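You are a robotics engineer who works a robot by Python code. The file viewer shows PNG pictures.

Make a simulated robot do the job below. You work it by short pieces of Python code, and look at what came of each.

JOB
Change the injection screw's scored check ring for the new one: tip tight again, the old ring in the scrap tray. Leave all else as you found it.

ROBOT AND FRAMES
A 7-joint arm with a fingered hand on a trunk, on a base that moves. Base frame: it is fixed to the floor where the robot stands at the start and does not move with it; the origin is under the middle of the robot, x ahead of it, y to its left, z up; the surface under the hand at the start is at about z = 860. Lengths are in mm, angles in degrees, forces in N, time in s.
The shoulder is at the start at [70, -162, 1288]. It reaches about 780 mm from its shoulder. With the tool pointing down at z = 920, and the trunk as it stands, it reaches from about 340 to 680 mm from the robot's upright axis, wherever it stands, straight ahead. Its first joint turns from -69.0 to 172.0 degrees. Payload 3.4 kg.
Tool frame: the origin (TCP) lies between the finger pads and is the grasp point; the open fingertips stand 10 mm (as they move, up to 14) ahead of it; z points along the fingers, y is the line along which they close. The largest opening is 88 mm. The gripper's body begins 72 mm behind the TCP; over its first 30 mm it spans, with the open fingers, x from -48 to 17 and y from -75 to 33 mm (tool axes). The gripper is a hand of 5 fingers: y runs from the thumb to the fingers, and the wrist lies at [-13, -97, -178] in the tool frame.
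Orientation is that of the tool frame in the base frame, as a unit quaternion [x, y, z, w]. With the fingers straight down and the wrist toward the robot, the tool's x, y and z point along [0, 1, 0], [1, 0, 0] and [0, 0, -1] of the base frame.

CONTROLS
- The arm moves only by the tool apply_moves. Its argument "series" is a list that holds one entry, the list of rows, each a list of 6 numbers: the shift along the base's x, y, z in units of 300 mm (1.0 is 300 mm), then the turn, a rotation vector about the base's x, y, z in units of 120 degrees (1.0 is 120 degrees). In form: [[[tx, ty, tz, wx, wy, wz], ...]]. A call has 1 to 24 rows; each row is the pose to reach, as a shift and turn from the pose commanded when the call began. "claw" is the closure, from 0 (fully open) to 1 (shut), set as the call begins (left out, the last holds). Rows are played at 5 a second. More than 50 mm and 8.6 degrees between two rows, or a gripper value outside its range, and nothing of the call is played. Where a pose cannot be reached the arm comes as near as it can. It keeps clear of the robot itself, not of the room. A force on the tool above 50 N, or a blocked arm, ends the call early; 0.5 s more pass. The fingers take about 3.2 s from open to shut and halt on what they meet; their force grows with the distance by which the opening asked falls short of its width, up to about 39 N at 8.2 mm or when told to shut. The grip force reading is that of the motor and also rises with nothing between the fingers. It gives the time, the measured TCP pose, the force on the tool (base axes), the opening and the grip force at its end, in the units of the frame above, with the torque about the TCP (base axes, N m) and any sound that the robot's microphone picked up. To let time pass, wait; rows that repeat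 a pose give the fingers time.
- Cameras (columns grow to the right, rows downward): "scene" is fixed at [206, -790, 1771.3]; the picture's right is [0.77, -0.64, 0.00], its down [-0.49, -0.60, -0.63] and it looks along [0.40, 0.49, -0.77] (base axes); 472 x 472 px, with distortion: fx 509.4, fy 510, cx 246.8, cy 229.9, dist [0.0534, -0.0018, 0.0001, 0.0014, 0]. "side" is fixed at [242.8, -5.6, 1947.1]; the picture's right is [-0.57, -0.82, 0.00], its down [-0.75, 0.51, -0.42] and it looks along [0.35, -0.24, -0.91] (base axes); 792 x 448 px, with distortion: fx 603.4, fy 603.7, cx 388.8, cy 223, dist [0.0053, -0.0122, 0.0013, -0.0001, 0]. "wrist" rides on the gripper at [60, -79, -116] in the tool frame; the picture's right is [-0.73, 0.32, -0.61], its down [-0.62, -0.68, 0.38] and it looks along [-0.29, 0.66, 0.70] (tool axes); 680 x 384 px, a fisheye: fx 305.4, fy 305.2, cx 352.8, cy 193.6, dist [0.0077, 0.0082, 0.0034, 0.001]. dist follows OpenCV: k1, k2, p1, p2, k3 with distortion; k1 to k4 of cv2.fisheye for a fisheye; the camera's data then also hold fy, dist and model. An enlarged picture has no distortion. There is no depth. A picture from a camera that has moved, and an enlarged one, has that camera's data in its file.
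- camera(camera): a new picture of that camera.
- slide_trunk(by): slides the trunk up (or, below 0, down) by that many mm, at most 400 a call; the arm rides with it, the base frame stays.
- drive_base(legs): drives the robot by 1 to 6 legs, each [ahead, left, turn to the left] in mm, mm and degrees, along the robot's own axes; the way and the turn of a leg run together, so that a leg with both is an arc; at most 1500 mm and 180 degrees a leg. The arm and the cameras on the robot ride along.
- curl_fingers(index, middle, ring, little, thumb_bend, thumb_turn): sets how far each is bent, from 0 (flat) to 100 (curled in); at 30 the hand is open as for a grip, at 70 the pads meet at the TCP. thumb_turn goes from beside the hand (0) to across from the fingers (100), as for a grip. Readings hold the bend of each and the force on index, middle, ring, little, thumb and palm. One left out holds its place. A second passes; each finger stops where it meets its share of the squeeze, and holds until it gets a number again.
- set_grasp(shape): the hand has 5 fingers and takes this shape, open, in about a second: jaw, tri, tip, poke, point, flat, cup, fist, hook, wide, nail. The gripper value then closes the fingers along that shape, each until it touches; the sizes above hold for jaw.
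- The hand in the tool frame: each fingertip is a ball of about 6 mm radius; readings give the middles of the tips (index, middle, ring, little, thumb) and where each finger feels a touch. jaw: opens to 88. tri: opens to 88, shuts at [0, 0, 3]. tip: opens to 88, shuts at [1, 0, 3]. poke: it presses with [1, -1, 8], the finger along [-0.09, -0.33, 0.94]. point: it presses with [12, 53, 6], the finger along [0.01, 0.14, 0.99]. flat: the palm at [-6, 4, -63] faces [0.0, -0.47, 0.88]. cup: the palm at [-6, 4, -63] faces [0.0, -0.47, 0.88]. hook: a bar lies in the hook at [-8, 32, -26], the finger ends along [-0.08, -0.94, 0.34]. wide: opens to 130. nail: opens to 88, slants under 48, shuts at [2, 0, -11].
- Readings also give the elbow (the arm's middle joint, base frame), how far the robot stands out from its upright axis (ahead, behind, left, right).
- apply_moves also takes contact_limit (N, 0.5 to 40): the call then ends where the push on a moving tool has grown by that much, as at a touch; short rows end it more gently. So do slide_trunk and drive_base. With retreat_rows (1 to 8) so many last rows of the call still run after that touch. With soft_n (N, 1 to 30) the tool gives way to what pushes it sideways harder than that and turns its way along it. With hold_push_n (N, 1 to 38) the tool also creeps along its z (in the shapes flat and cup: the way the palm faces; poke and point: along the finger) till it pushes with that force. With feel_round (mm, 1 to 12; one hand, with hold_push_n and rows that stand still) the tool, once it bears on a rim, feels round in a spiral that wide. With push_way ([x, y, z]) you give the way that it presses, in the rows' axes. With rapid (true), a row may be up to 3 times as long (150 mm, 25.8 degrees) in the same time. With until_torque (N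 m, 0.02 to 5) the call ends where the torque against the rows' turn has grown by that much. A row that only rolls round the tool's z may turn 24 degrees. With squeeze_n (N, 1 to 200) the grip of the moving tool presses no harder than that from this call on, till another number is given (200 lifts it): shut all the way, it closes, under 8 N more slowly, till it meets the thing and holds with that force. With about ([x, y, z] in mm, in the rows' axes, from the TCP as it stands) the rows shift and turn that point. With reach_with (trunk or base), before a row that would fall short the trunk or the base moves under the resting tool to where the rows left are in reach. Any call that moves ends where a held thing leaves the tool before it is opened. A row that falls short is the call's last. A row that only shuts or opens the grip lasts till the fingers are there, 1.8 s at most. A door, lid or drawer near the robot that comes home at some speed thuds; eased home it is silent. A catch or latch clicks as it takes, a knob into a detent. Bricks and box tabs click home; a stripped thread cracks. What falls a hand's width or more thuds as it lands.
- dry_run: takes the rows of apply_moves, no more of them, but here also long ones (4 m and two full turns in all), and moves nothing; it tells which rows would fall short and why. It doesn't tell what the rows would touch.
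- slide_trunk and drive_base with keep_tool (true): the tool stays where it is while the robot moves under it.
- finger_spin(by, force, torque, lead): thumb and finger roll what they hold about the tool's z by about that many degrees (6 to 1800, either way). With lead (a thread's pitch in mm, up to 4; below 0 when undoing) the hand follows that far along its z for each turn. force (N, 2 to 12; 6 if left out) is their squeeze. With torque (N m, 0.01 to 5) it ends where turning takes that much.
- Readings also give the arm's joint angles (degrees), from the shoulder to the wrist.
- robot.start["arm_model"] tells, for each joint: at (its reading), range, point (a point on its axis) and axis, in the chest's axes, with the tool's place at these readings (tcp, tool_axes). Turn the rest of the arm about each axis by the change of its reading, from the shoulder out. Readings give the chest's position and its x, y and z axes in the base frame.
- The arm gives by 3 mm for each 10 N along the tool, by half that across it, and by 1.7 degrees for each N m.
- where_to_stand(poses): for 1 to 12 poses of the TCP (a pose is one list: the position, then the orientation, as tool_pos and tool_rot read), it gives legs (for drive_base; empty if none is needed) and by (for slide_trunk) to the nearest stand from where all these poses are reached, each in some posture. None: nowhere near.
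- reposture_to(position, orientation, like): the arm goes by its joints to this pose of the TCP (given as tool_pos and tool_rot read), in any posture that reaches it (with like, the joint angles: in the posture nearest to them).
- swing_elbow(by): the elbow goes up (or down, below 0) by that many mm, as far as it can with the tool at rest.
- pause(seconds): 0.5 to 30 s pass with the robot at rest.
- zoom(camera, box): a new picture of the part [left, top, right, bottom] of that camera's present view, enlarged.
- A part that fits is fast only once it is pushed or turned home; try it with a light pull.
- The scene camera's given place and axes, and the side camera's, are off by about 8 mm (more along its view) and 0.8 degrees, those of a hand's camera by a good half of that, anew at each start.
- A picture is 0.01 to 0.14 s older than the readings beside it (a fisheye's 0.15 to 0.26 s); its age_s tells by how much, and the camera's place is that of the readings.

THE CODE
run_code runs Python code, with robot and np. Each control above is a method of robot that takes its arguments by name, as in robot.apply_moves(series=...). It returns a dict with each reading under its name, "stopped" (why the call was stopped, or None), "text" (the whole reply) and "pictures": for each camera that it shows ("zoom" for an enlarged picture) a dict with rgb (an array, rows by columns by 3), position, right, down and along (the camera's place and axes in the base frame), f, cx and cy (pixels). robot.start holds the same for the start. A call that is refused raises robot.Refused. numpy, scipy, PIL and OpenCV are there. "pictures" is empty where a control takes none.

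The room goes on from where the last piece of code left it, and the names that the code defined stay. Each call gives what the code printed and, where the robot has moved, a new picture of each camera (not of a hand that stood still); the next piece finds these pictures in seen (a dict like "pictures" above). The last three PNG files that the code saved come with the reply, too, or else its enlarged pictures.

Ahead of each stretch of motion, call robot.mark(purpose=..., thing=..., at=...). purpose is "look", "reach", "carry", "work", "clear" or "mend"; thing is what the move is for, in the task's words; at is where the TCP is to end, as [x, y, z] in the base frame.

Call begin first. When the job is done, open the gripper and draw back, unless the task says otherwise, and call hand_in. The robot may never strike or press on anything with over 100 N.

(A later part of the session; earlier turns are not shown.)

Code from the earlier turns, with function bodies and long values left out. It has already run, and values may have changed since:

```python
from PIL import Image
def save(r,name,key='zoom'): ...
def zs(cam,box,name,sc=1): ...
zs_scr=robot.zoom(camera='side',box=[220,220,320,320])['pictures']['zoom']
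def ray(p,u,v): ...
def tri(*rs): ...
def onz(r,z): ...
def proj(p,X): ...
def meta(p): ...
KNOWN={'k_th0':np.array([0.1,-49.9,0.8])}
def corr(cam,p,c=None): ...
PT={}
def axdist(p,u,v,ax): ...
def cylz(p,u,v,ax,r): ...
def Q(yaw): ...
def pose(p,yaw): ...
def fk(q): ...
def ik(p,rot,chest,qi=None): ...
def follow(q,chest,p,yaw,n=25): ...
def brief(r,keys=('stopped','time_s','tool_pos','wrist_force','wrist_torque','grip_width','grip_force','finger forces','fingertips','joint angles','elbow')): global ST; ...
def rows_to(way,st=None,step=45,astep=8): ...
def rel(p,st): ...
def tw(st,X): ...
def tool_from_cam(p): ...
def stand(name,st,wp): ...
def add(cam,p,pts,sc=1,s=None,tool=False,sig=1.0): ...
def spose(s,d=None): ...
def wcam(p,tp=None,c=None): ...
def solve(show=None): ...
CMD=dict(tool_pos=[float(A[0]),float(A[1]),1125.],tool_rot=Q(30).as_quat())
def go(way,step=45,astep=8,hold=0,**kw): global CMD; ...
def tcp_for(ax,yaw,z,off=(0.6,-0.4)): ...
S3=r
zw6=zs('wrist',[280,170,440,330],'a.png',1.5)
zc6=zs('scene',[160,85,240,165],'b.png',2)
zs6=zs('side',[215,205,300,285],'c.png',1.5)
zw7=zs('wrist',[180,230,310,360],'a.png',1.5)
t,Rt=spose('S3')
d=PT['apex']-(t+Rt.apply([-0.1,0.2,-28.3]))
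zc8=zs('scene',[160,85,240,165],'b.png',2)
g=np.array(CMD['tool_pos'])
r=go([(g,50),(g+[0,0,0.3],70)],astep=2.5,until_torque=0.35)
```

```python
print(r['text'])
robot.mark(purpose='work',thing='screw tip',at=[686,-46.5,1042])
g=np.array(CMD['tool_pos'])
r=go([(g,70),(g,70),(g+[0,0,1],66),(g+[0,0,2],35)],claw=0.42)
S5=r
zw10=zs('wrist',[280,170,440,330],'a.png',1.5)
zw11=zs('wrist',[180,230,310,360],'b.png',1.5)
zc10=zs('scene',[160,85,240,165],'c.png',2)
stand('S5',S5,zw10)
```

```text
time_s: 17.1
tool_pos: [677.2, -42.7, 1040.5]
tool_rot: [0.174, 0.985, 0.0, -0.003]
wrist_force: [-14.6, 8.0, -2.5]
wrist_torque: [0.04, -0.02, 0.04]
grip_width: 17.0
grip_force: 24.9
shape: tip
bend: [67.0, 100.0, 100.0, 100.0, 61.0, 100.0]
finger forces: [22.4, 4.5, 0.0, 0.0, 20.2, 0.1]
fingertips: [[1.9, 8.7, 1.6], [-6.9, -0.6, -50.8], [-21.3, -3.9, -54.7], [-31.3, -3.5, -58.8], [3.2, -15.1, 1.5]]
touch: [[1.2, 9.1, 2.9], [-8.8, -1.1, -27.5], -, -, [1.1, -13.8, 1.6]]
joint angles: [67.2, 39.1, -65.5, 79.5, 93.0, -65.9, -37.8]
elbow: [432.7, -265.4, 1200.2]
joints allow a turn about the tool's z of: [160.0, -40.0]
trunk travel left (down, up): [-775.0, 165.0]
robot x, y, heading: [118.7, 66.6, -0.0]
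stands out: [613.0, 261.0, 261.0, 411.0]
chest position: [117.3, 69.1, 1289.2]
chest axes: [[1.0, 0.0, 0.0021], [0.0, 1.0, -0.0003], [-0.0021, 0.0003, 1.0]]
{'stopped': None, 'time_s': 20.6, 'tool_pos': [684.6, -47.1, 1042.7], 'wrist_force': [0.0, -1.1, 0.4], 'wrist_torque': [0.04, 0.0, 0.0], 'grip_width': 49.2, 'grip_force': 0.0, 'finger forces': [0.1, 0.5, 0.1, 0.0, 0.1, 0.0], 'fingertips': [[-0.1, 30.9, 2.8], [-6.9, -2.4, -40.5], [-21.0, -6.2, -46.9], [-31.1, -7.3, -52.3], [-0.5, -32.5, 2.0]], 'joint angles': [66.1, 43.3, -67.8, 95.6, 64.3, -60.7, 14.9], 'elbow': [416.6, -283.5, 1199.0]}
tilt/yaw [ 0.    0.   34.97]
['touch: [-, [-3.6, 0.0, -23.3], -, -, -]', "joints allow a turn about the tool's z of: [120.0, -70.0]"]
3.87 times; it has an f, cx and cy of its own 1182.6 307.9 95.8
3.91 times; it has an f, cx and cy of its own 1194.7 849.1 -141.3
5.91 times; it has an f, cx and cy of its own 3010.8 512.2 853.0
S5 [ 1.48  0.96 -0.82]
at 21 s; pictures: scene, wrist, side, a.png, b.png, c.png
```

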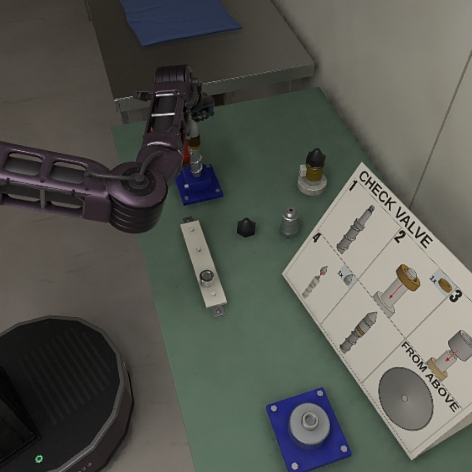

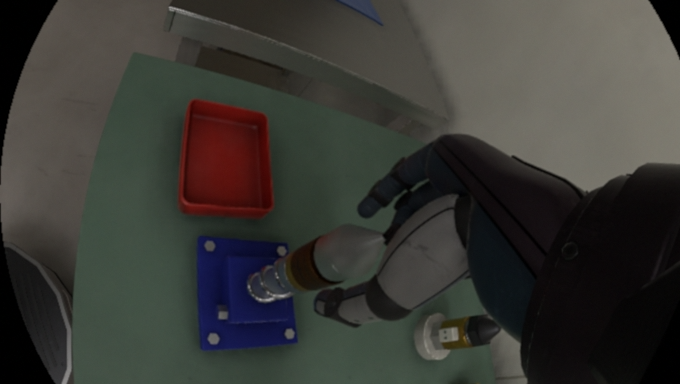

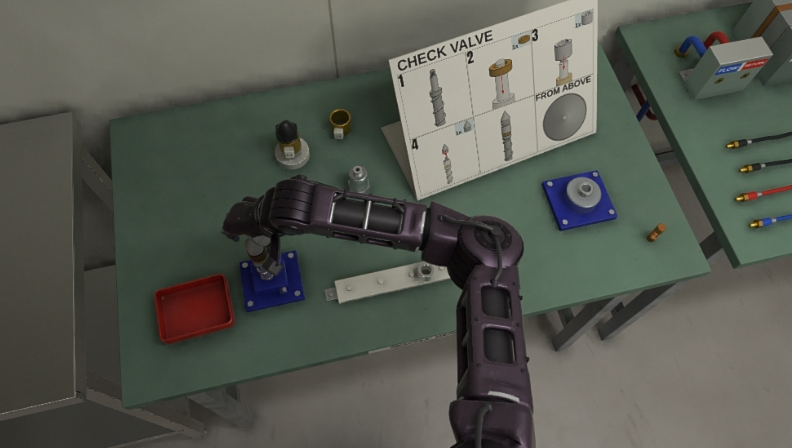

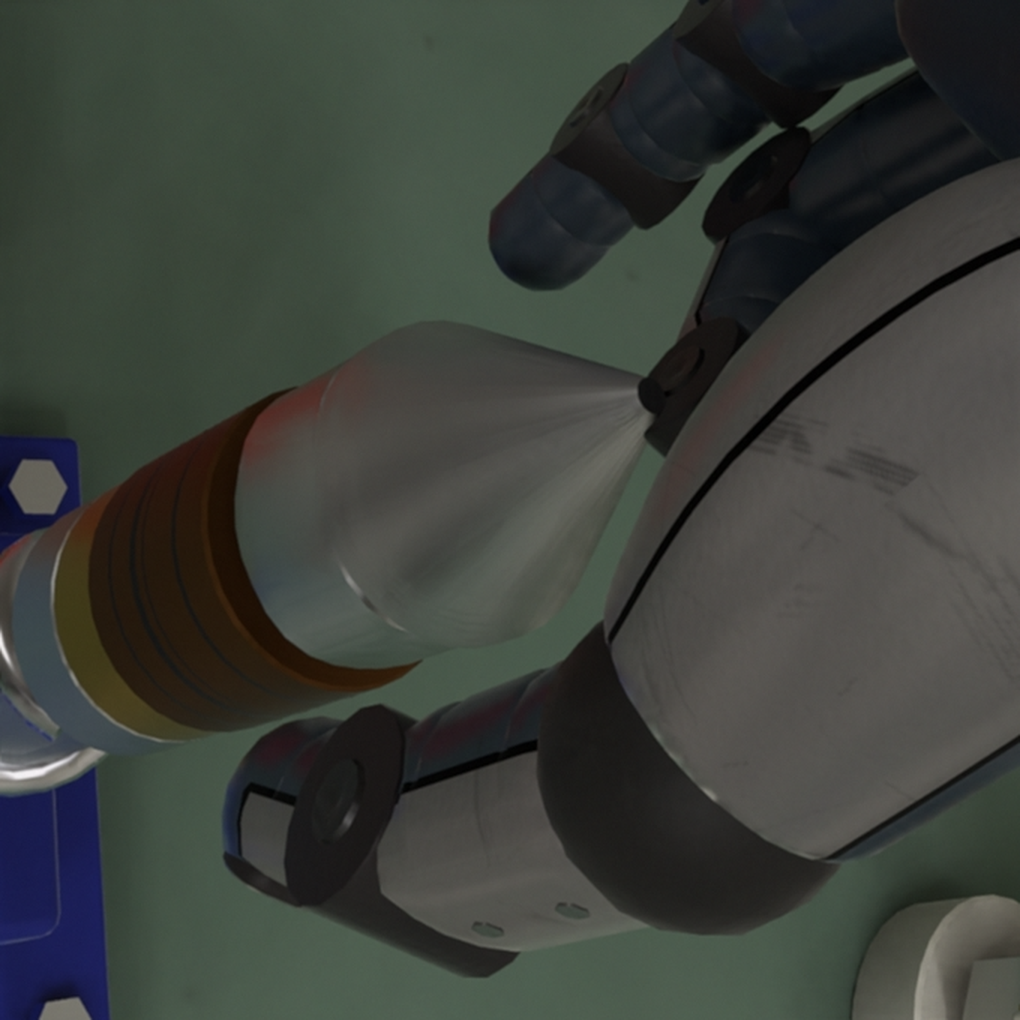

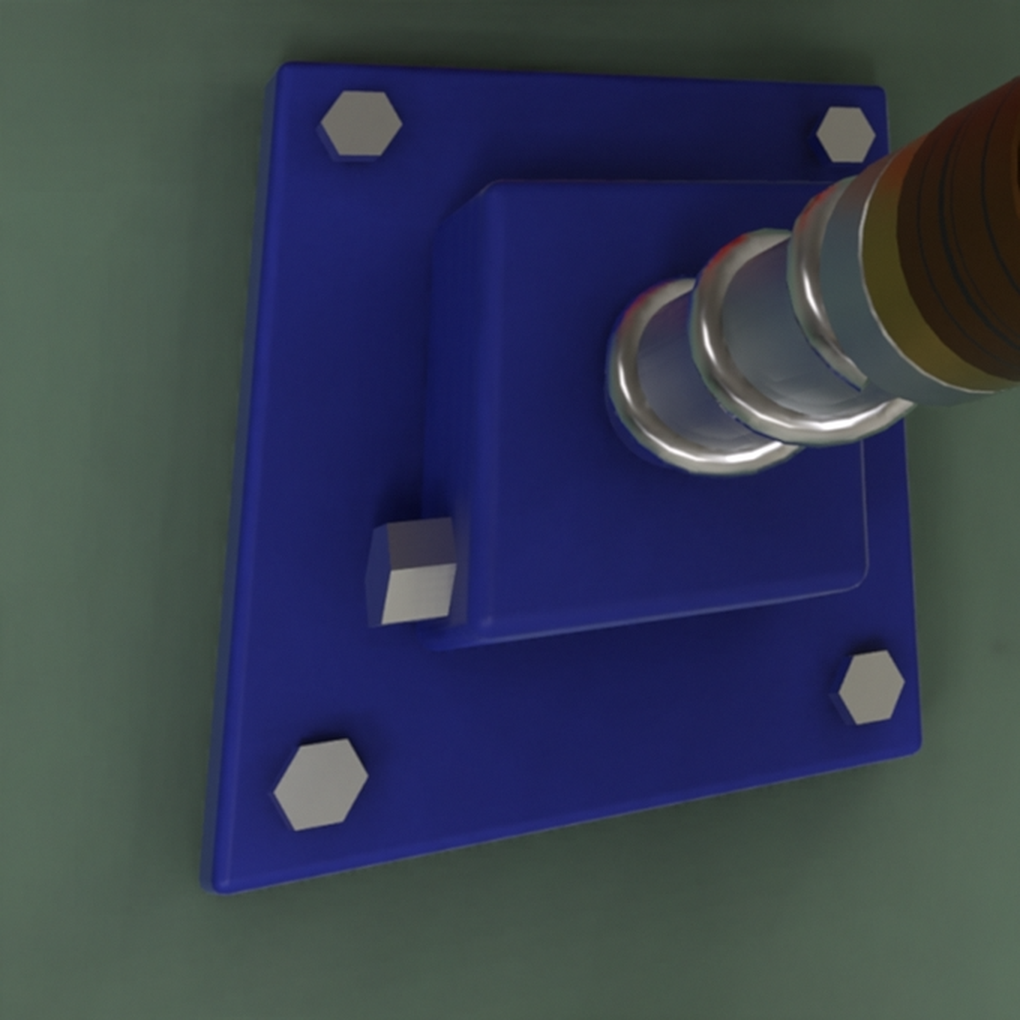

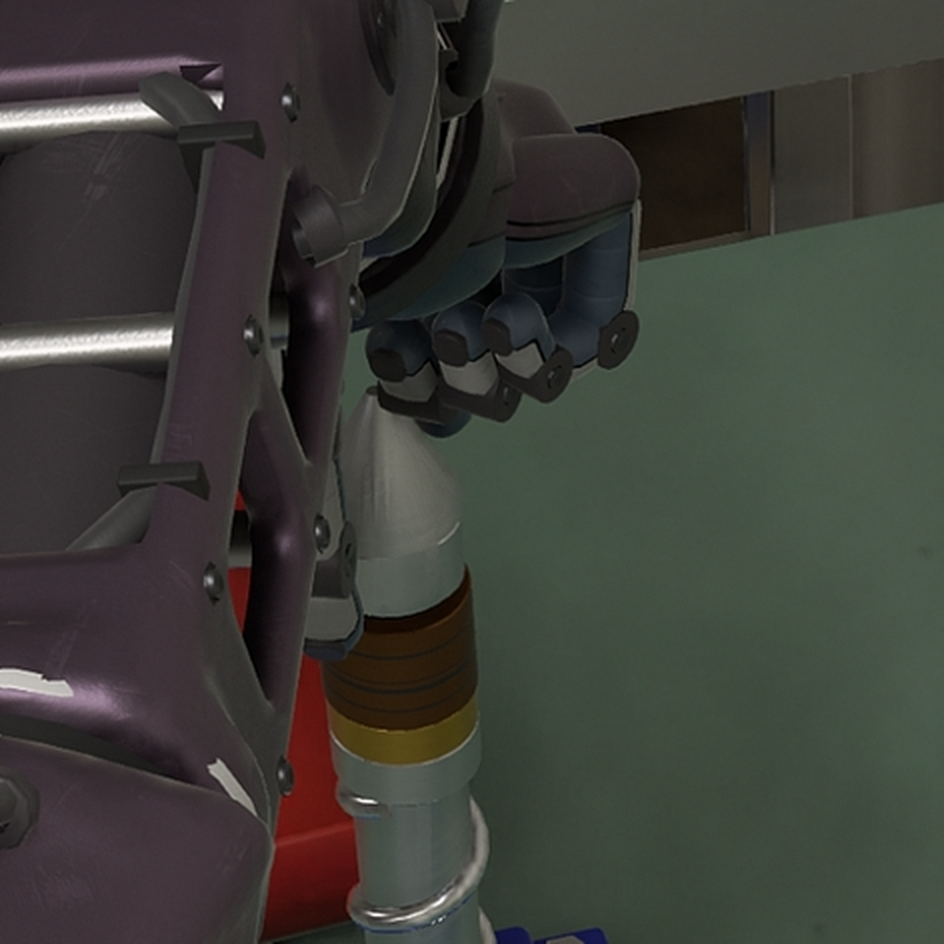

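```python
import cv2
def prof(p,u0,u1,v0,v1):
    return p['rgb'][v0:v1,u0:u1].astype(float).mean(1)
def edge(p,u0,u1,v0,v1,ch=1):
    a=prof(p,u0,u1,v0,v1)[:,ch];d=np.abs(np.diff(a));k=d.argmax();w=d[max(k-2,0):k+3];return v0+(np.arange(max(k-2,0),max(k-2,0)+len(w))*w).sum()/w.sum()
for p in (zc6,zc8,zc10): print(edge(p,196,206,300,314),edge(p,212,220,296,312),edge(p,196,206,358,370))
add('wrist',zw11,dict(b4=(362,123),b3=(321,784),b2=(872,687),b1=(846,134)),1.5,'S5')
add('wrist',zw10,dict(apex=(652,395)),1.5,'S5',sig=2)
solve(['apex'])
t,Rt=spose('S5');print(t,CMD,'apex in tool',Rt.inv().apply(PT['apex']-t))
im=np.hstack([p['rgb'][230:330,165:245] for p in (zc6,zc8,zc10)])
Image.fromarray(im).resize((im.shape[1]*5,im.shape[0]*5),Image.BICUBIC).save('a.png')
```

```text
307.04670912951167 302.51031894934334 364.4408759124088
307.03111587982835 302.51330798479086 364.4430894308943
307.07439824945294 302.3462897526502 364.4391691394659
cost 27.77776872276576 270
{'scene': array([ 6.14,  2.65, -1.4 , -0.04,  0.5 , -0.56]), 'side': array([ 0.71, -1.08, -3.02,  0.21,  0.22, -0.04]), 'wrist': array([-0.31, -1.32, -9.06,  0.31, -0.14,  0.29])}
{'S0': array([ 0.46,  0.23, -0.25,  0.01,  0.  ,  0.01]), 'S1': array([-0.66, -0.06,  0.17, -0.06,  0.02, -0.01]), 'S2': array([ 0.38, -0.49, -0.62, -0.01, -0.06, -0.01]), 'S3': array([-0.09,  0.37,  0.66,  0.02,  0.03,  0.02]), 'S5': array([-0.13,  0.06,  0.05,  0.09,  0.04, -0.  ])}
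apex [ 686.02  -46.64 1068.18] [0.6  0.46 0.7 ]
[ 685.21  -46.56 1042.34] {'tool_pos': [684.501522790558, -46.10005142913553, 1042.8], 'tool_rot': array([0.46, 0.89, 0.  , 0.  ])} apex in tool [ -0.46   0.64 -25.84]
at 21 s; pictures: a.png
```

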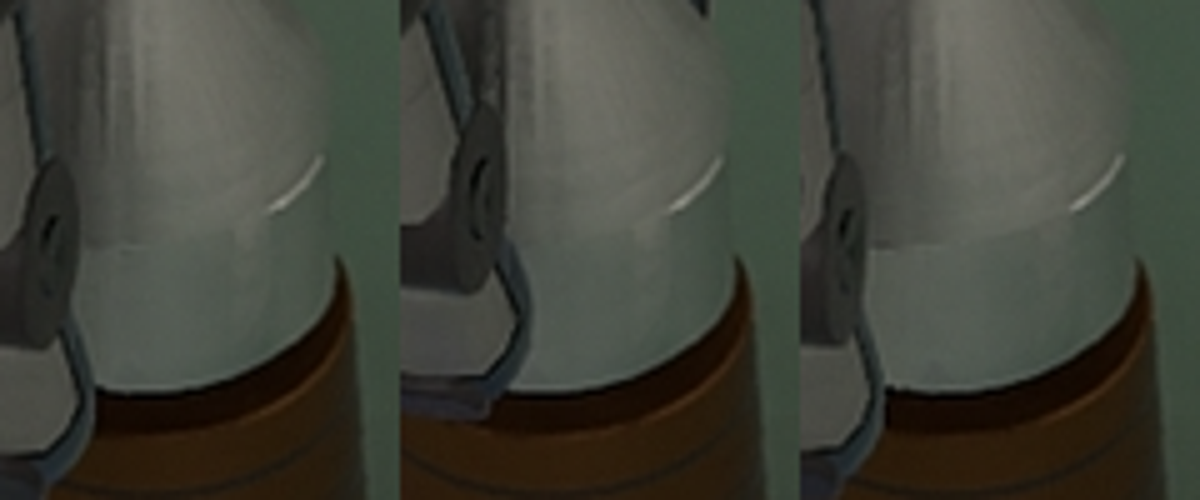

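```python
robot.mark(purpose='work',thing='screw tip',at=[686,-46.5,1044])
r=robot.finger_spin(by=-360,force=8,torque=0.6,lead=-2);print(r['text']);ST=r
zw12=zs('wrist',[280,170,440,330],'a.png',1.5)
zc12=zs('scene',[160,85,240,165],'c.png',2)
for p in (zc6,zc12): print(edge(p,196,206,290,314),edge(p,212,220,286,312),edge(p,196,206,358,370))
```

```text
time_s: 51.5
tool_pos: [702.4, -40.5, 1050.4]
tool_rot: [0.058, 0.998, 0.005, 0.013]
wrist_force: [3.6, 1.1, 0.9]
mean force: [3.65, 1.58, 1.1]
wrist_torque: [0.01, 0.03, 0.02]
grip_width: 4.3
grip_force: 7.7
shape: tip
bend: [72.0, 100.0, 100.0, 100.0, 65.0, 100.0]
finger forces: [0.0, 0.0, 0.0, 0.1, 0.1, 0.0]
fingertips: [[2.4, -0.1, 1.4], [-7.4, -2.3, -48.4], [-21.1, -3.5, -54.4], [-31.4, -4.3, -58.5], [-0.6, -6.9, 1.1]]
joint angles: [82.3, 34.7, -88.3, 64.8, 117.5, -63.1, -62.6]
elbow: [457.3, -244.2, 1253.4]
trunk travel left (down, up): [-775.0, 165.0]
robot x, y, heading: [118.8, 66.5, -0.0]
stands out: [635.0, 261.0, 261.0, 379.0]
chest position: [122.4, 67.6, 1288.5]
chest axes: [[1.0, -0.0002, -0.0017], [0.0002, 1.0, 0.0013], [0.0017, -0.0013, 1.0]]
fingers rolled: -191.0
strokes: 4
stopped: the grip shut on nothing
3.87 times; it has an f, cx and cy of its own 1182.6 307.9 95.8
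5.91 times; it has an f, cx and cy of its own 3010.8 512.2 853.0
307.04670912951167 302.51031894934334 364.4408759124088
311.4375 292.075 364.5530145530146
at 52 s; pictures: scene, wrist, side, a.png, c.png
```

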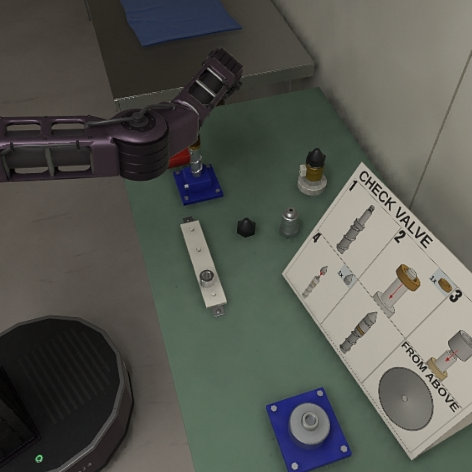

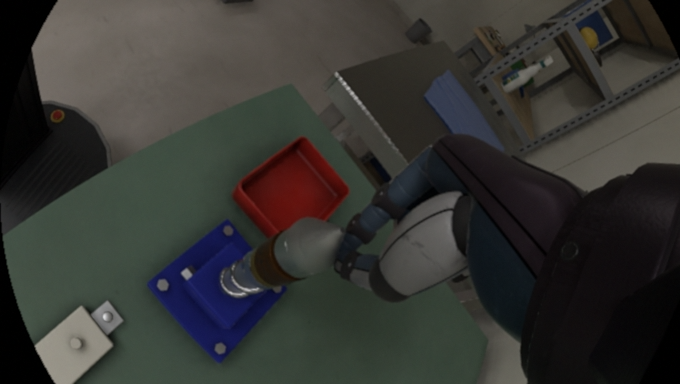

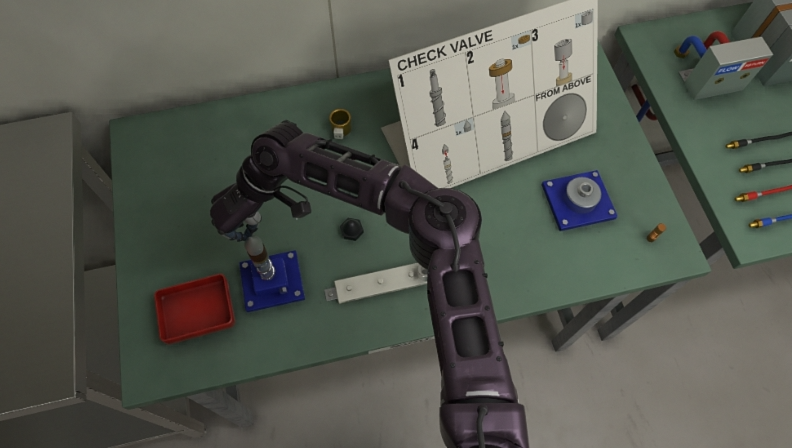

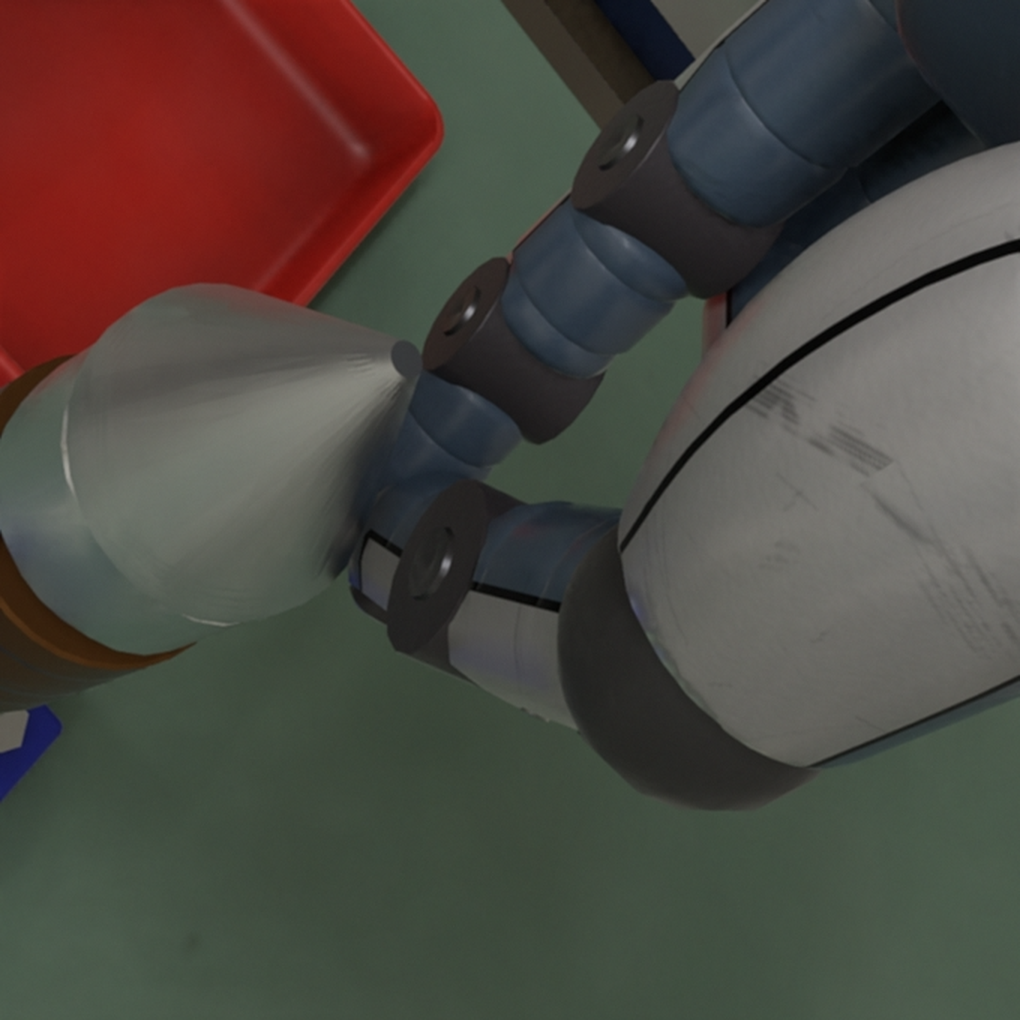

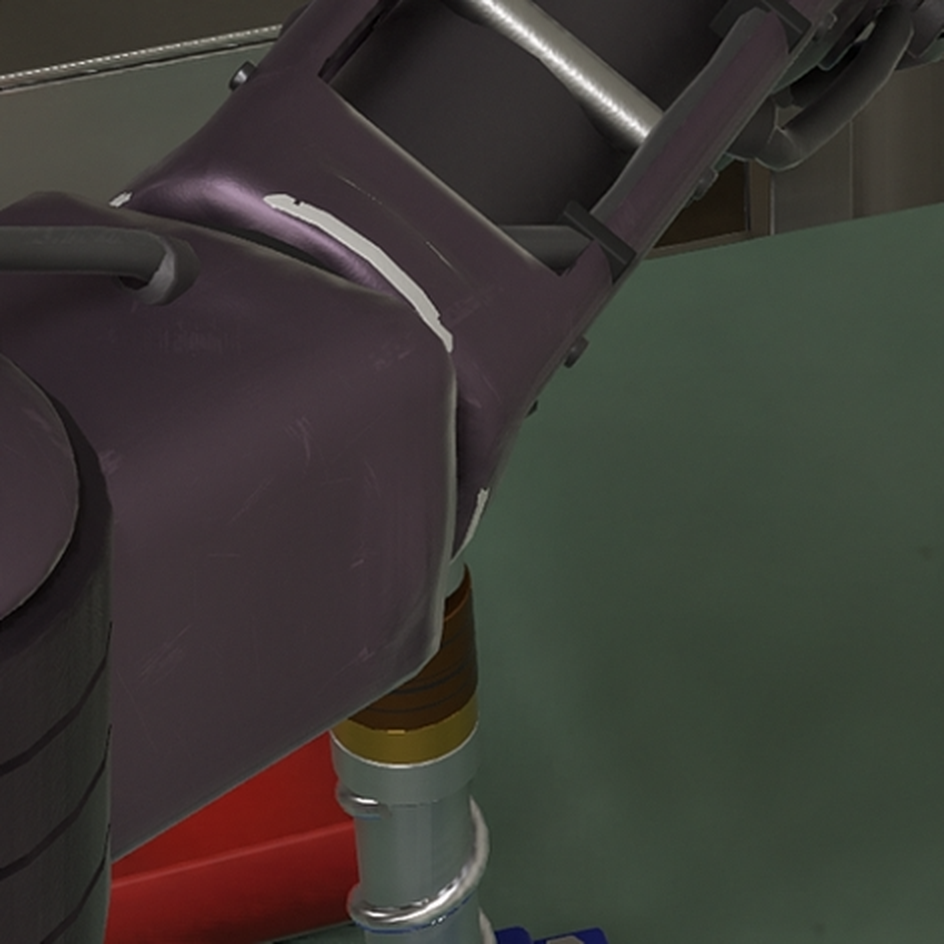

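```python
S6=ST
zs12=robot.zoom(camera='side',box=[220,220,320,320])['pictures']['zoom']
im=np.hstack([p['rgb'][50:220,260:400] for p in (zs_scr,zs12)])
Image.fromarray(im).resize((im.shape[1]*5,im.shape[0]*5),Image.BICUBIC).save('a.png')
zw13=zs('wrist',[225,190,365,310],'b.png',1.5)
```

```text
4.37 times; it has an f, cx and cy of its own 1333.9 623.8 63.9
at 52 s; pictures: a.png, b.png
```

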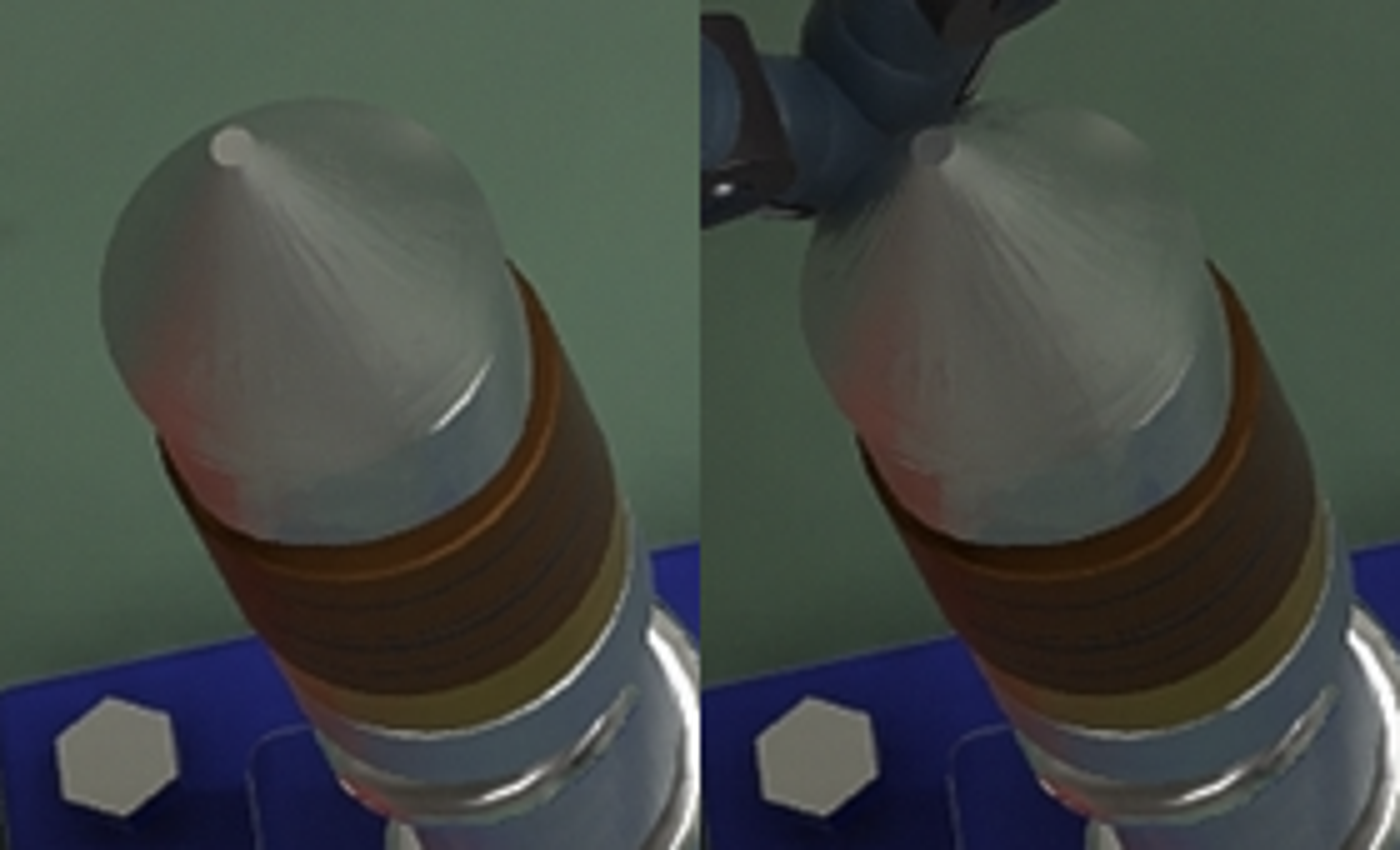

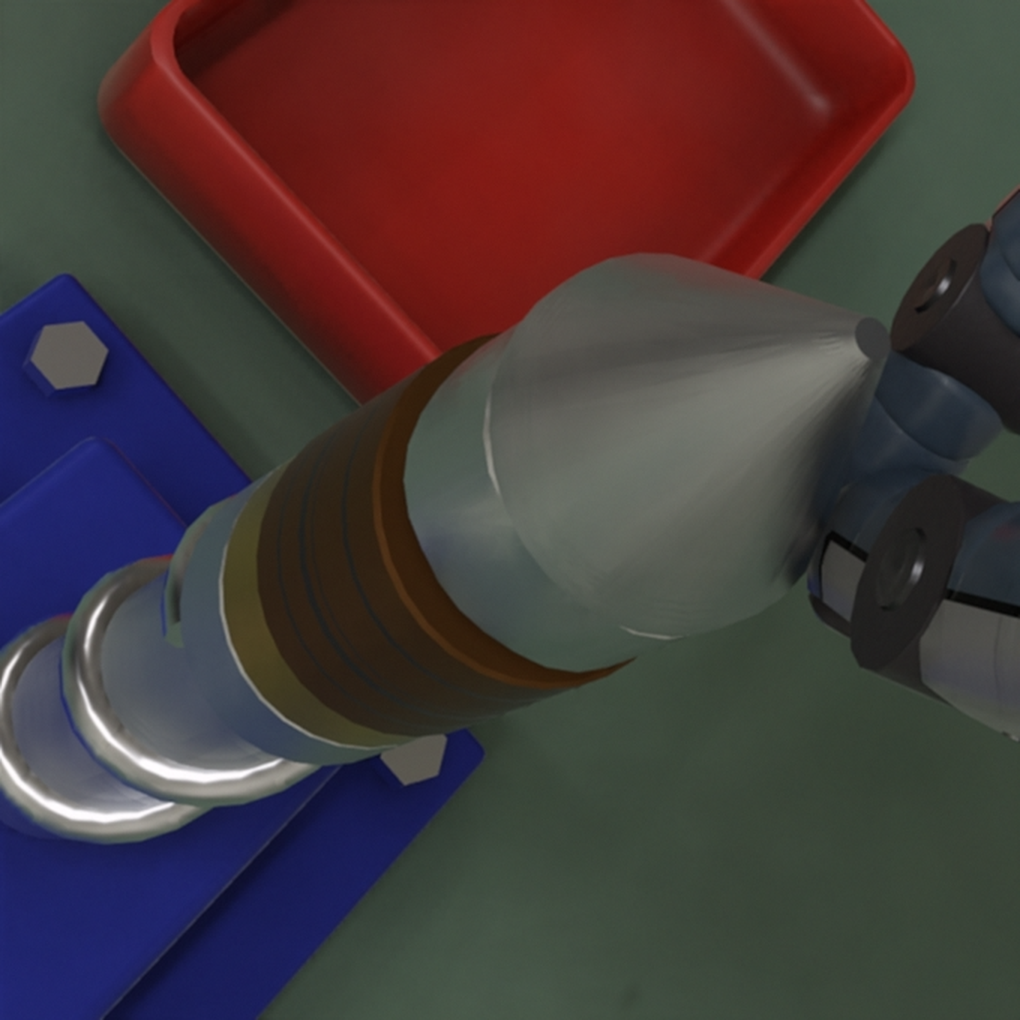

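```python
CMD=dict(tool_pos=ST['tool_pos'],tool_rot=ST['tool_rot'])
A=PT['apex'].copy()
robot.mark(purpose='mend',thing='screw tip',at=[686,-45,1092])
r=go([([705,-40,1066],80),([700,-41,1088],66),([686,-45,1092],20)])
r=robot.set_grasp(shape='tri');brief(r)
def est(r=None):
    r=r or ST
    p=robot.camera(camera='wrist')['pictures']['wrist'];t,Rt=tool_from_cam(p)
    return (t+np.array(r['tool_pos']))/2,Rt
t,Rt=est();print(t,(Rt*Q(0).inv()).as_euler('xyz',degrees=True))
zw14=zs('wrist',[175,240,340,365],'a.png',1.5)
```

```text
{'stopped': 'stopped in row 3: the held thing left the tool; the commanded pose is now the measured one', 'time_s': 52.5, 'tool_pos': [700.6, -43.1, 1080.3], 'wrist_force': [0.1, -0.3, -0.6], 'wrist_torque': [0.0, -0.07, -0.01], 'grip_width': 0.1, 'grip_force': 25.6, 'finger forces': [0.0, 0.0, 0.0, 0.1, 0.0, 0.0], 'fingertips': [[3.4, -5.5, 0.3], [-6.7, -3.1, -41.5], [-20.6, -6.0, -49.2], [-30.0, -6.1, -52.3], [-5.2, 0.0, 0.3]], 'joint angles': [87.0, 38.6, -90.8, 74.2, 111.4, -57.0, -40.9], 'elbow': [449.7, -261.5, 1273.3]}
tilt/yaw [-0.02  0.11 69.02]
["joints allow a turn about the tool's z of: [150.0, -30.0]", 'stopped in row 3: the held thing left the tool; the commanded pose is now the measured one']
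{'stopped': None, 'time_s': 53.5, 'tool_pos': [702.0, -40.7, 1079.3], 'wrist_force': [-0.4, -0.4, -0.3], 'wrist_torque': [0.0, 0.02, -0.01], 'grip_width': 79.3, 'grip_force': 0.1, 'finger forces': [0.1, 0.1, 0.1, 0.1, 0.1, 0.1], 'fingertips': [[7.4, 43.8, 3.3], [-8.7, 43.0, 3.8], [-20.3, -5.7, -47.7], [-30.0, -6.1, -52.3], [-2.4, -47.5, 2.4]], 'joint angles': [86.9, 38.5, -90.7, 74.1, 111.6, -57.1, -41.2], 'elbow': [449.7, -261.5, 1273.3]}
tilt/yaw [-0.02  0.11 69.27]
[ 702.3   -40.96 1079.36] [ 0.01  0.12 69.14]
3.18 times; it has an f, cx and cy of its own 970.7 721.1 -82.3
at 54 s; pictures: scene, wrist, side, a.png
```

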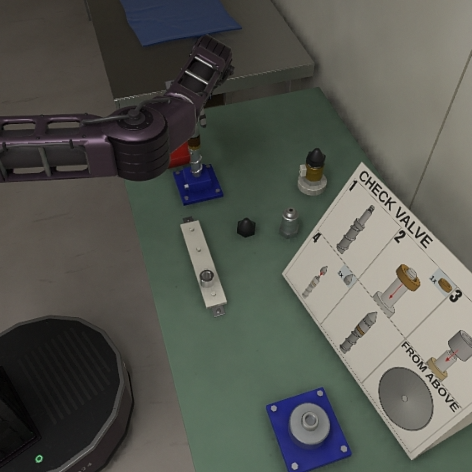

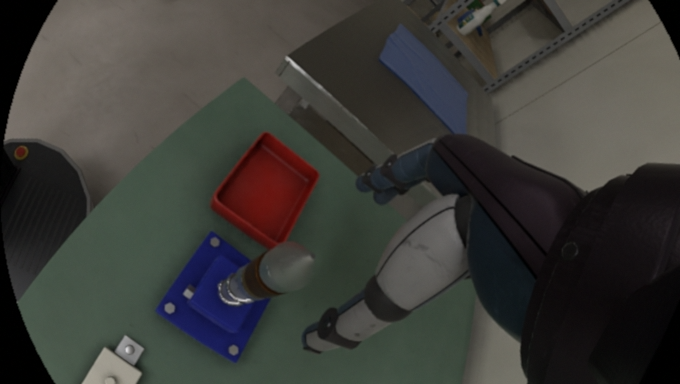

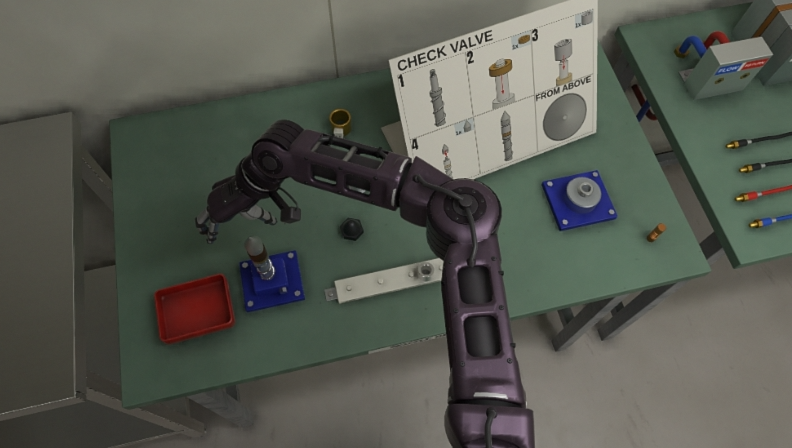

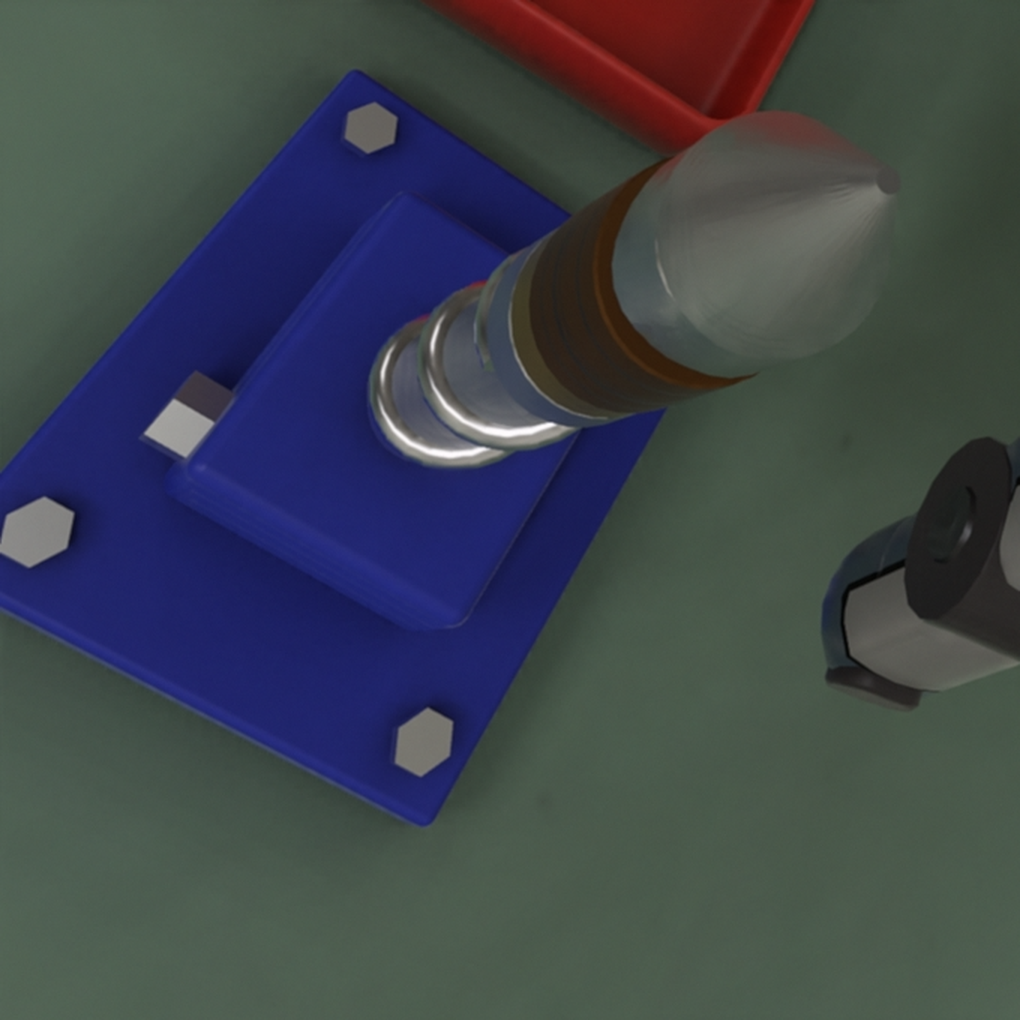

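```python
S7=ST;stand('S7',S7,zw14)
add('wrist',zw14,dict(b4=(371,127),b3=(37,532),b2=(424,742),apex=(889,180)),1.5,'S7')
solve(['apex','p1','p2','ring'])
zs13=robot.zoom(camera='side',box=[220,220,320,320])['pictures']['zoom']
im=np.hstack([p['rgb'][50:220,260:400] for p in (zs_scr,zs13)])
Image.fromarray(im).resize((im.shape[1]*5,im.shape[0]*5),Image.BICUBIC).save('a.png')
for p in (zs_scr,zs12,zs13): print(edge(p,318,330,150,163),edge(p,335,345,192,202))
t,Rt=spose('S7');CMD=dict(tool_pos=list(t),tool_rot=Rt.as_quat());A=PT['apex'].copy()
OFF=(-0.8,-0.8)
robot.mark(purpose='reach',thing='screw tip',at=tcp_for(A,20,1038,OFF))
r=go([(tcp_for(A,45,1072,OFF),45),(tcp_for(A,20,1038,OFF),20)],claw=0.45)
t,Rt=est();print(t,(Rt*Q(0).inv()).as_euler('xyz',degrees=True),CMD)
zw15=zs('wrist',[280,170,440,330],'b.png',1.5)
zc15=zs('scene',[160,85,240,165],'c.png',2)
```

```text
S7 [ 0.59 -0.53  0.12]
cost 30.390533521485743 284
{'scene': array([ 6.34,  2.66, -1.59, -0.03,  0.47, -0.57]), 'side': array([ 0.65, -1.04, -3.49,  0.2 ,  0.22, -0.06]), 'wrist': array([-0.34, -1.31, -9.53,  0.32, -0.15,  0.28])}
{'S0': array([ 0.47,  0.22, -0.2 ,  0.01, -0.  ,  0.01]), 'S1': array([-0.65, -0.01,  0.22, -0.06,  0.02, -0.01]), 'S2': array([ 0.33, -0.21, -0.55, -0.  , -0.05, -0.01]), 'S3': array([-0.18,  0.66,  0.77,  0.02,  0.03,  0.02]), 'S5': array([-0.19,  0.36,  0.11,  0.09,  0.05,  0.  ]), 'S7': array([ 0.17, -0.92, -0.35, -0.01, -0.02, -0.01])}
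apex [ 685.6   -46.34 1068.57] [0.52 0.42 0.67]
p1 [ 588.18 -158.61  875.34] [0.62 0.48 0.93]
p2 [ 566.34 -214.37  875.35] [0.62 0.48 0.93]
ring [ 530.67 -293.74  894.88] [0.68 0.5  1.04]
res 5 scene apex [ 0.05 -1.83]
157.8623693379791 195.65513928914504
157.93610223642173 195.69165085388994
157.92431561996779 195.7018216682646
{'stopped': None, 'time_s': 55.9, 'tool_pos': [684.5, -45.1, 1037.7], 'wrist_force': [-0.3, 0.8, -0.4], 'wrist_torque': [-0.01, -0.01, -0.01], 'grip_width': 48.3, 'grip_force': 0.1, 'finger forces': [0.1, 0.0, 0.1, 0.0, 0.0, 0.0], 'fingertips': [[7.5, 30.1, 3.7], [-7.4, 30.1, 3.4], [-20.0, -6.5, -46.4], [-28.6, -6.6, -52.5], [0.2, -29.5, 2.7]], 'joint angles': [89.7, 43.1, -103.7, 99.4, 59.1, -49.2, 50.6], 'elbow': [435.9, -286.2, 1278.9]}
tilt/yaw [ 0.15  0.39 19.63]
["joints allow a turn about the tool's z of: [110.0, -90.0]"]
[ 685.21  -45.3  1037.23] [ 0.04  0.22 19.61] {'tool_pos': [686.0793400312656, -45.31677656206468, 1038.0], 'tool_rot': array([0.57, 0.82, 0.  , 0.  ])}
3.87 times; it has an f, cx and cy of its own 1182.6 307.9 95.8
5.91 times; it has an f, cx and cy of its own 3010.8 512.2 853.0
at 56 s; pictures: scene, wrist, side, a.png, b.png, c.png
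```

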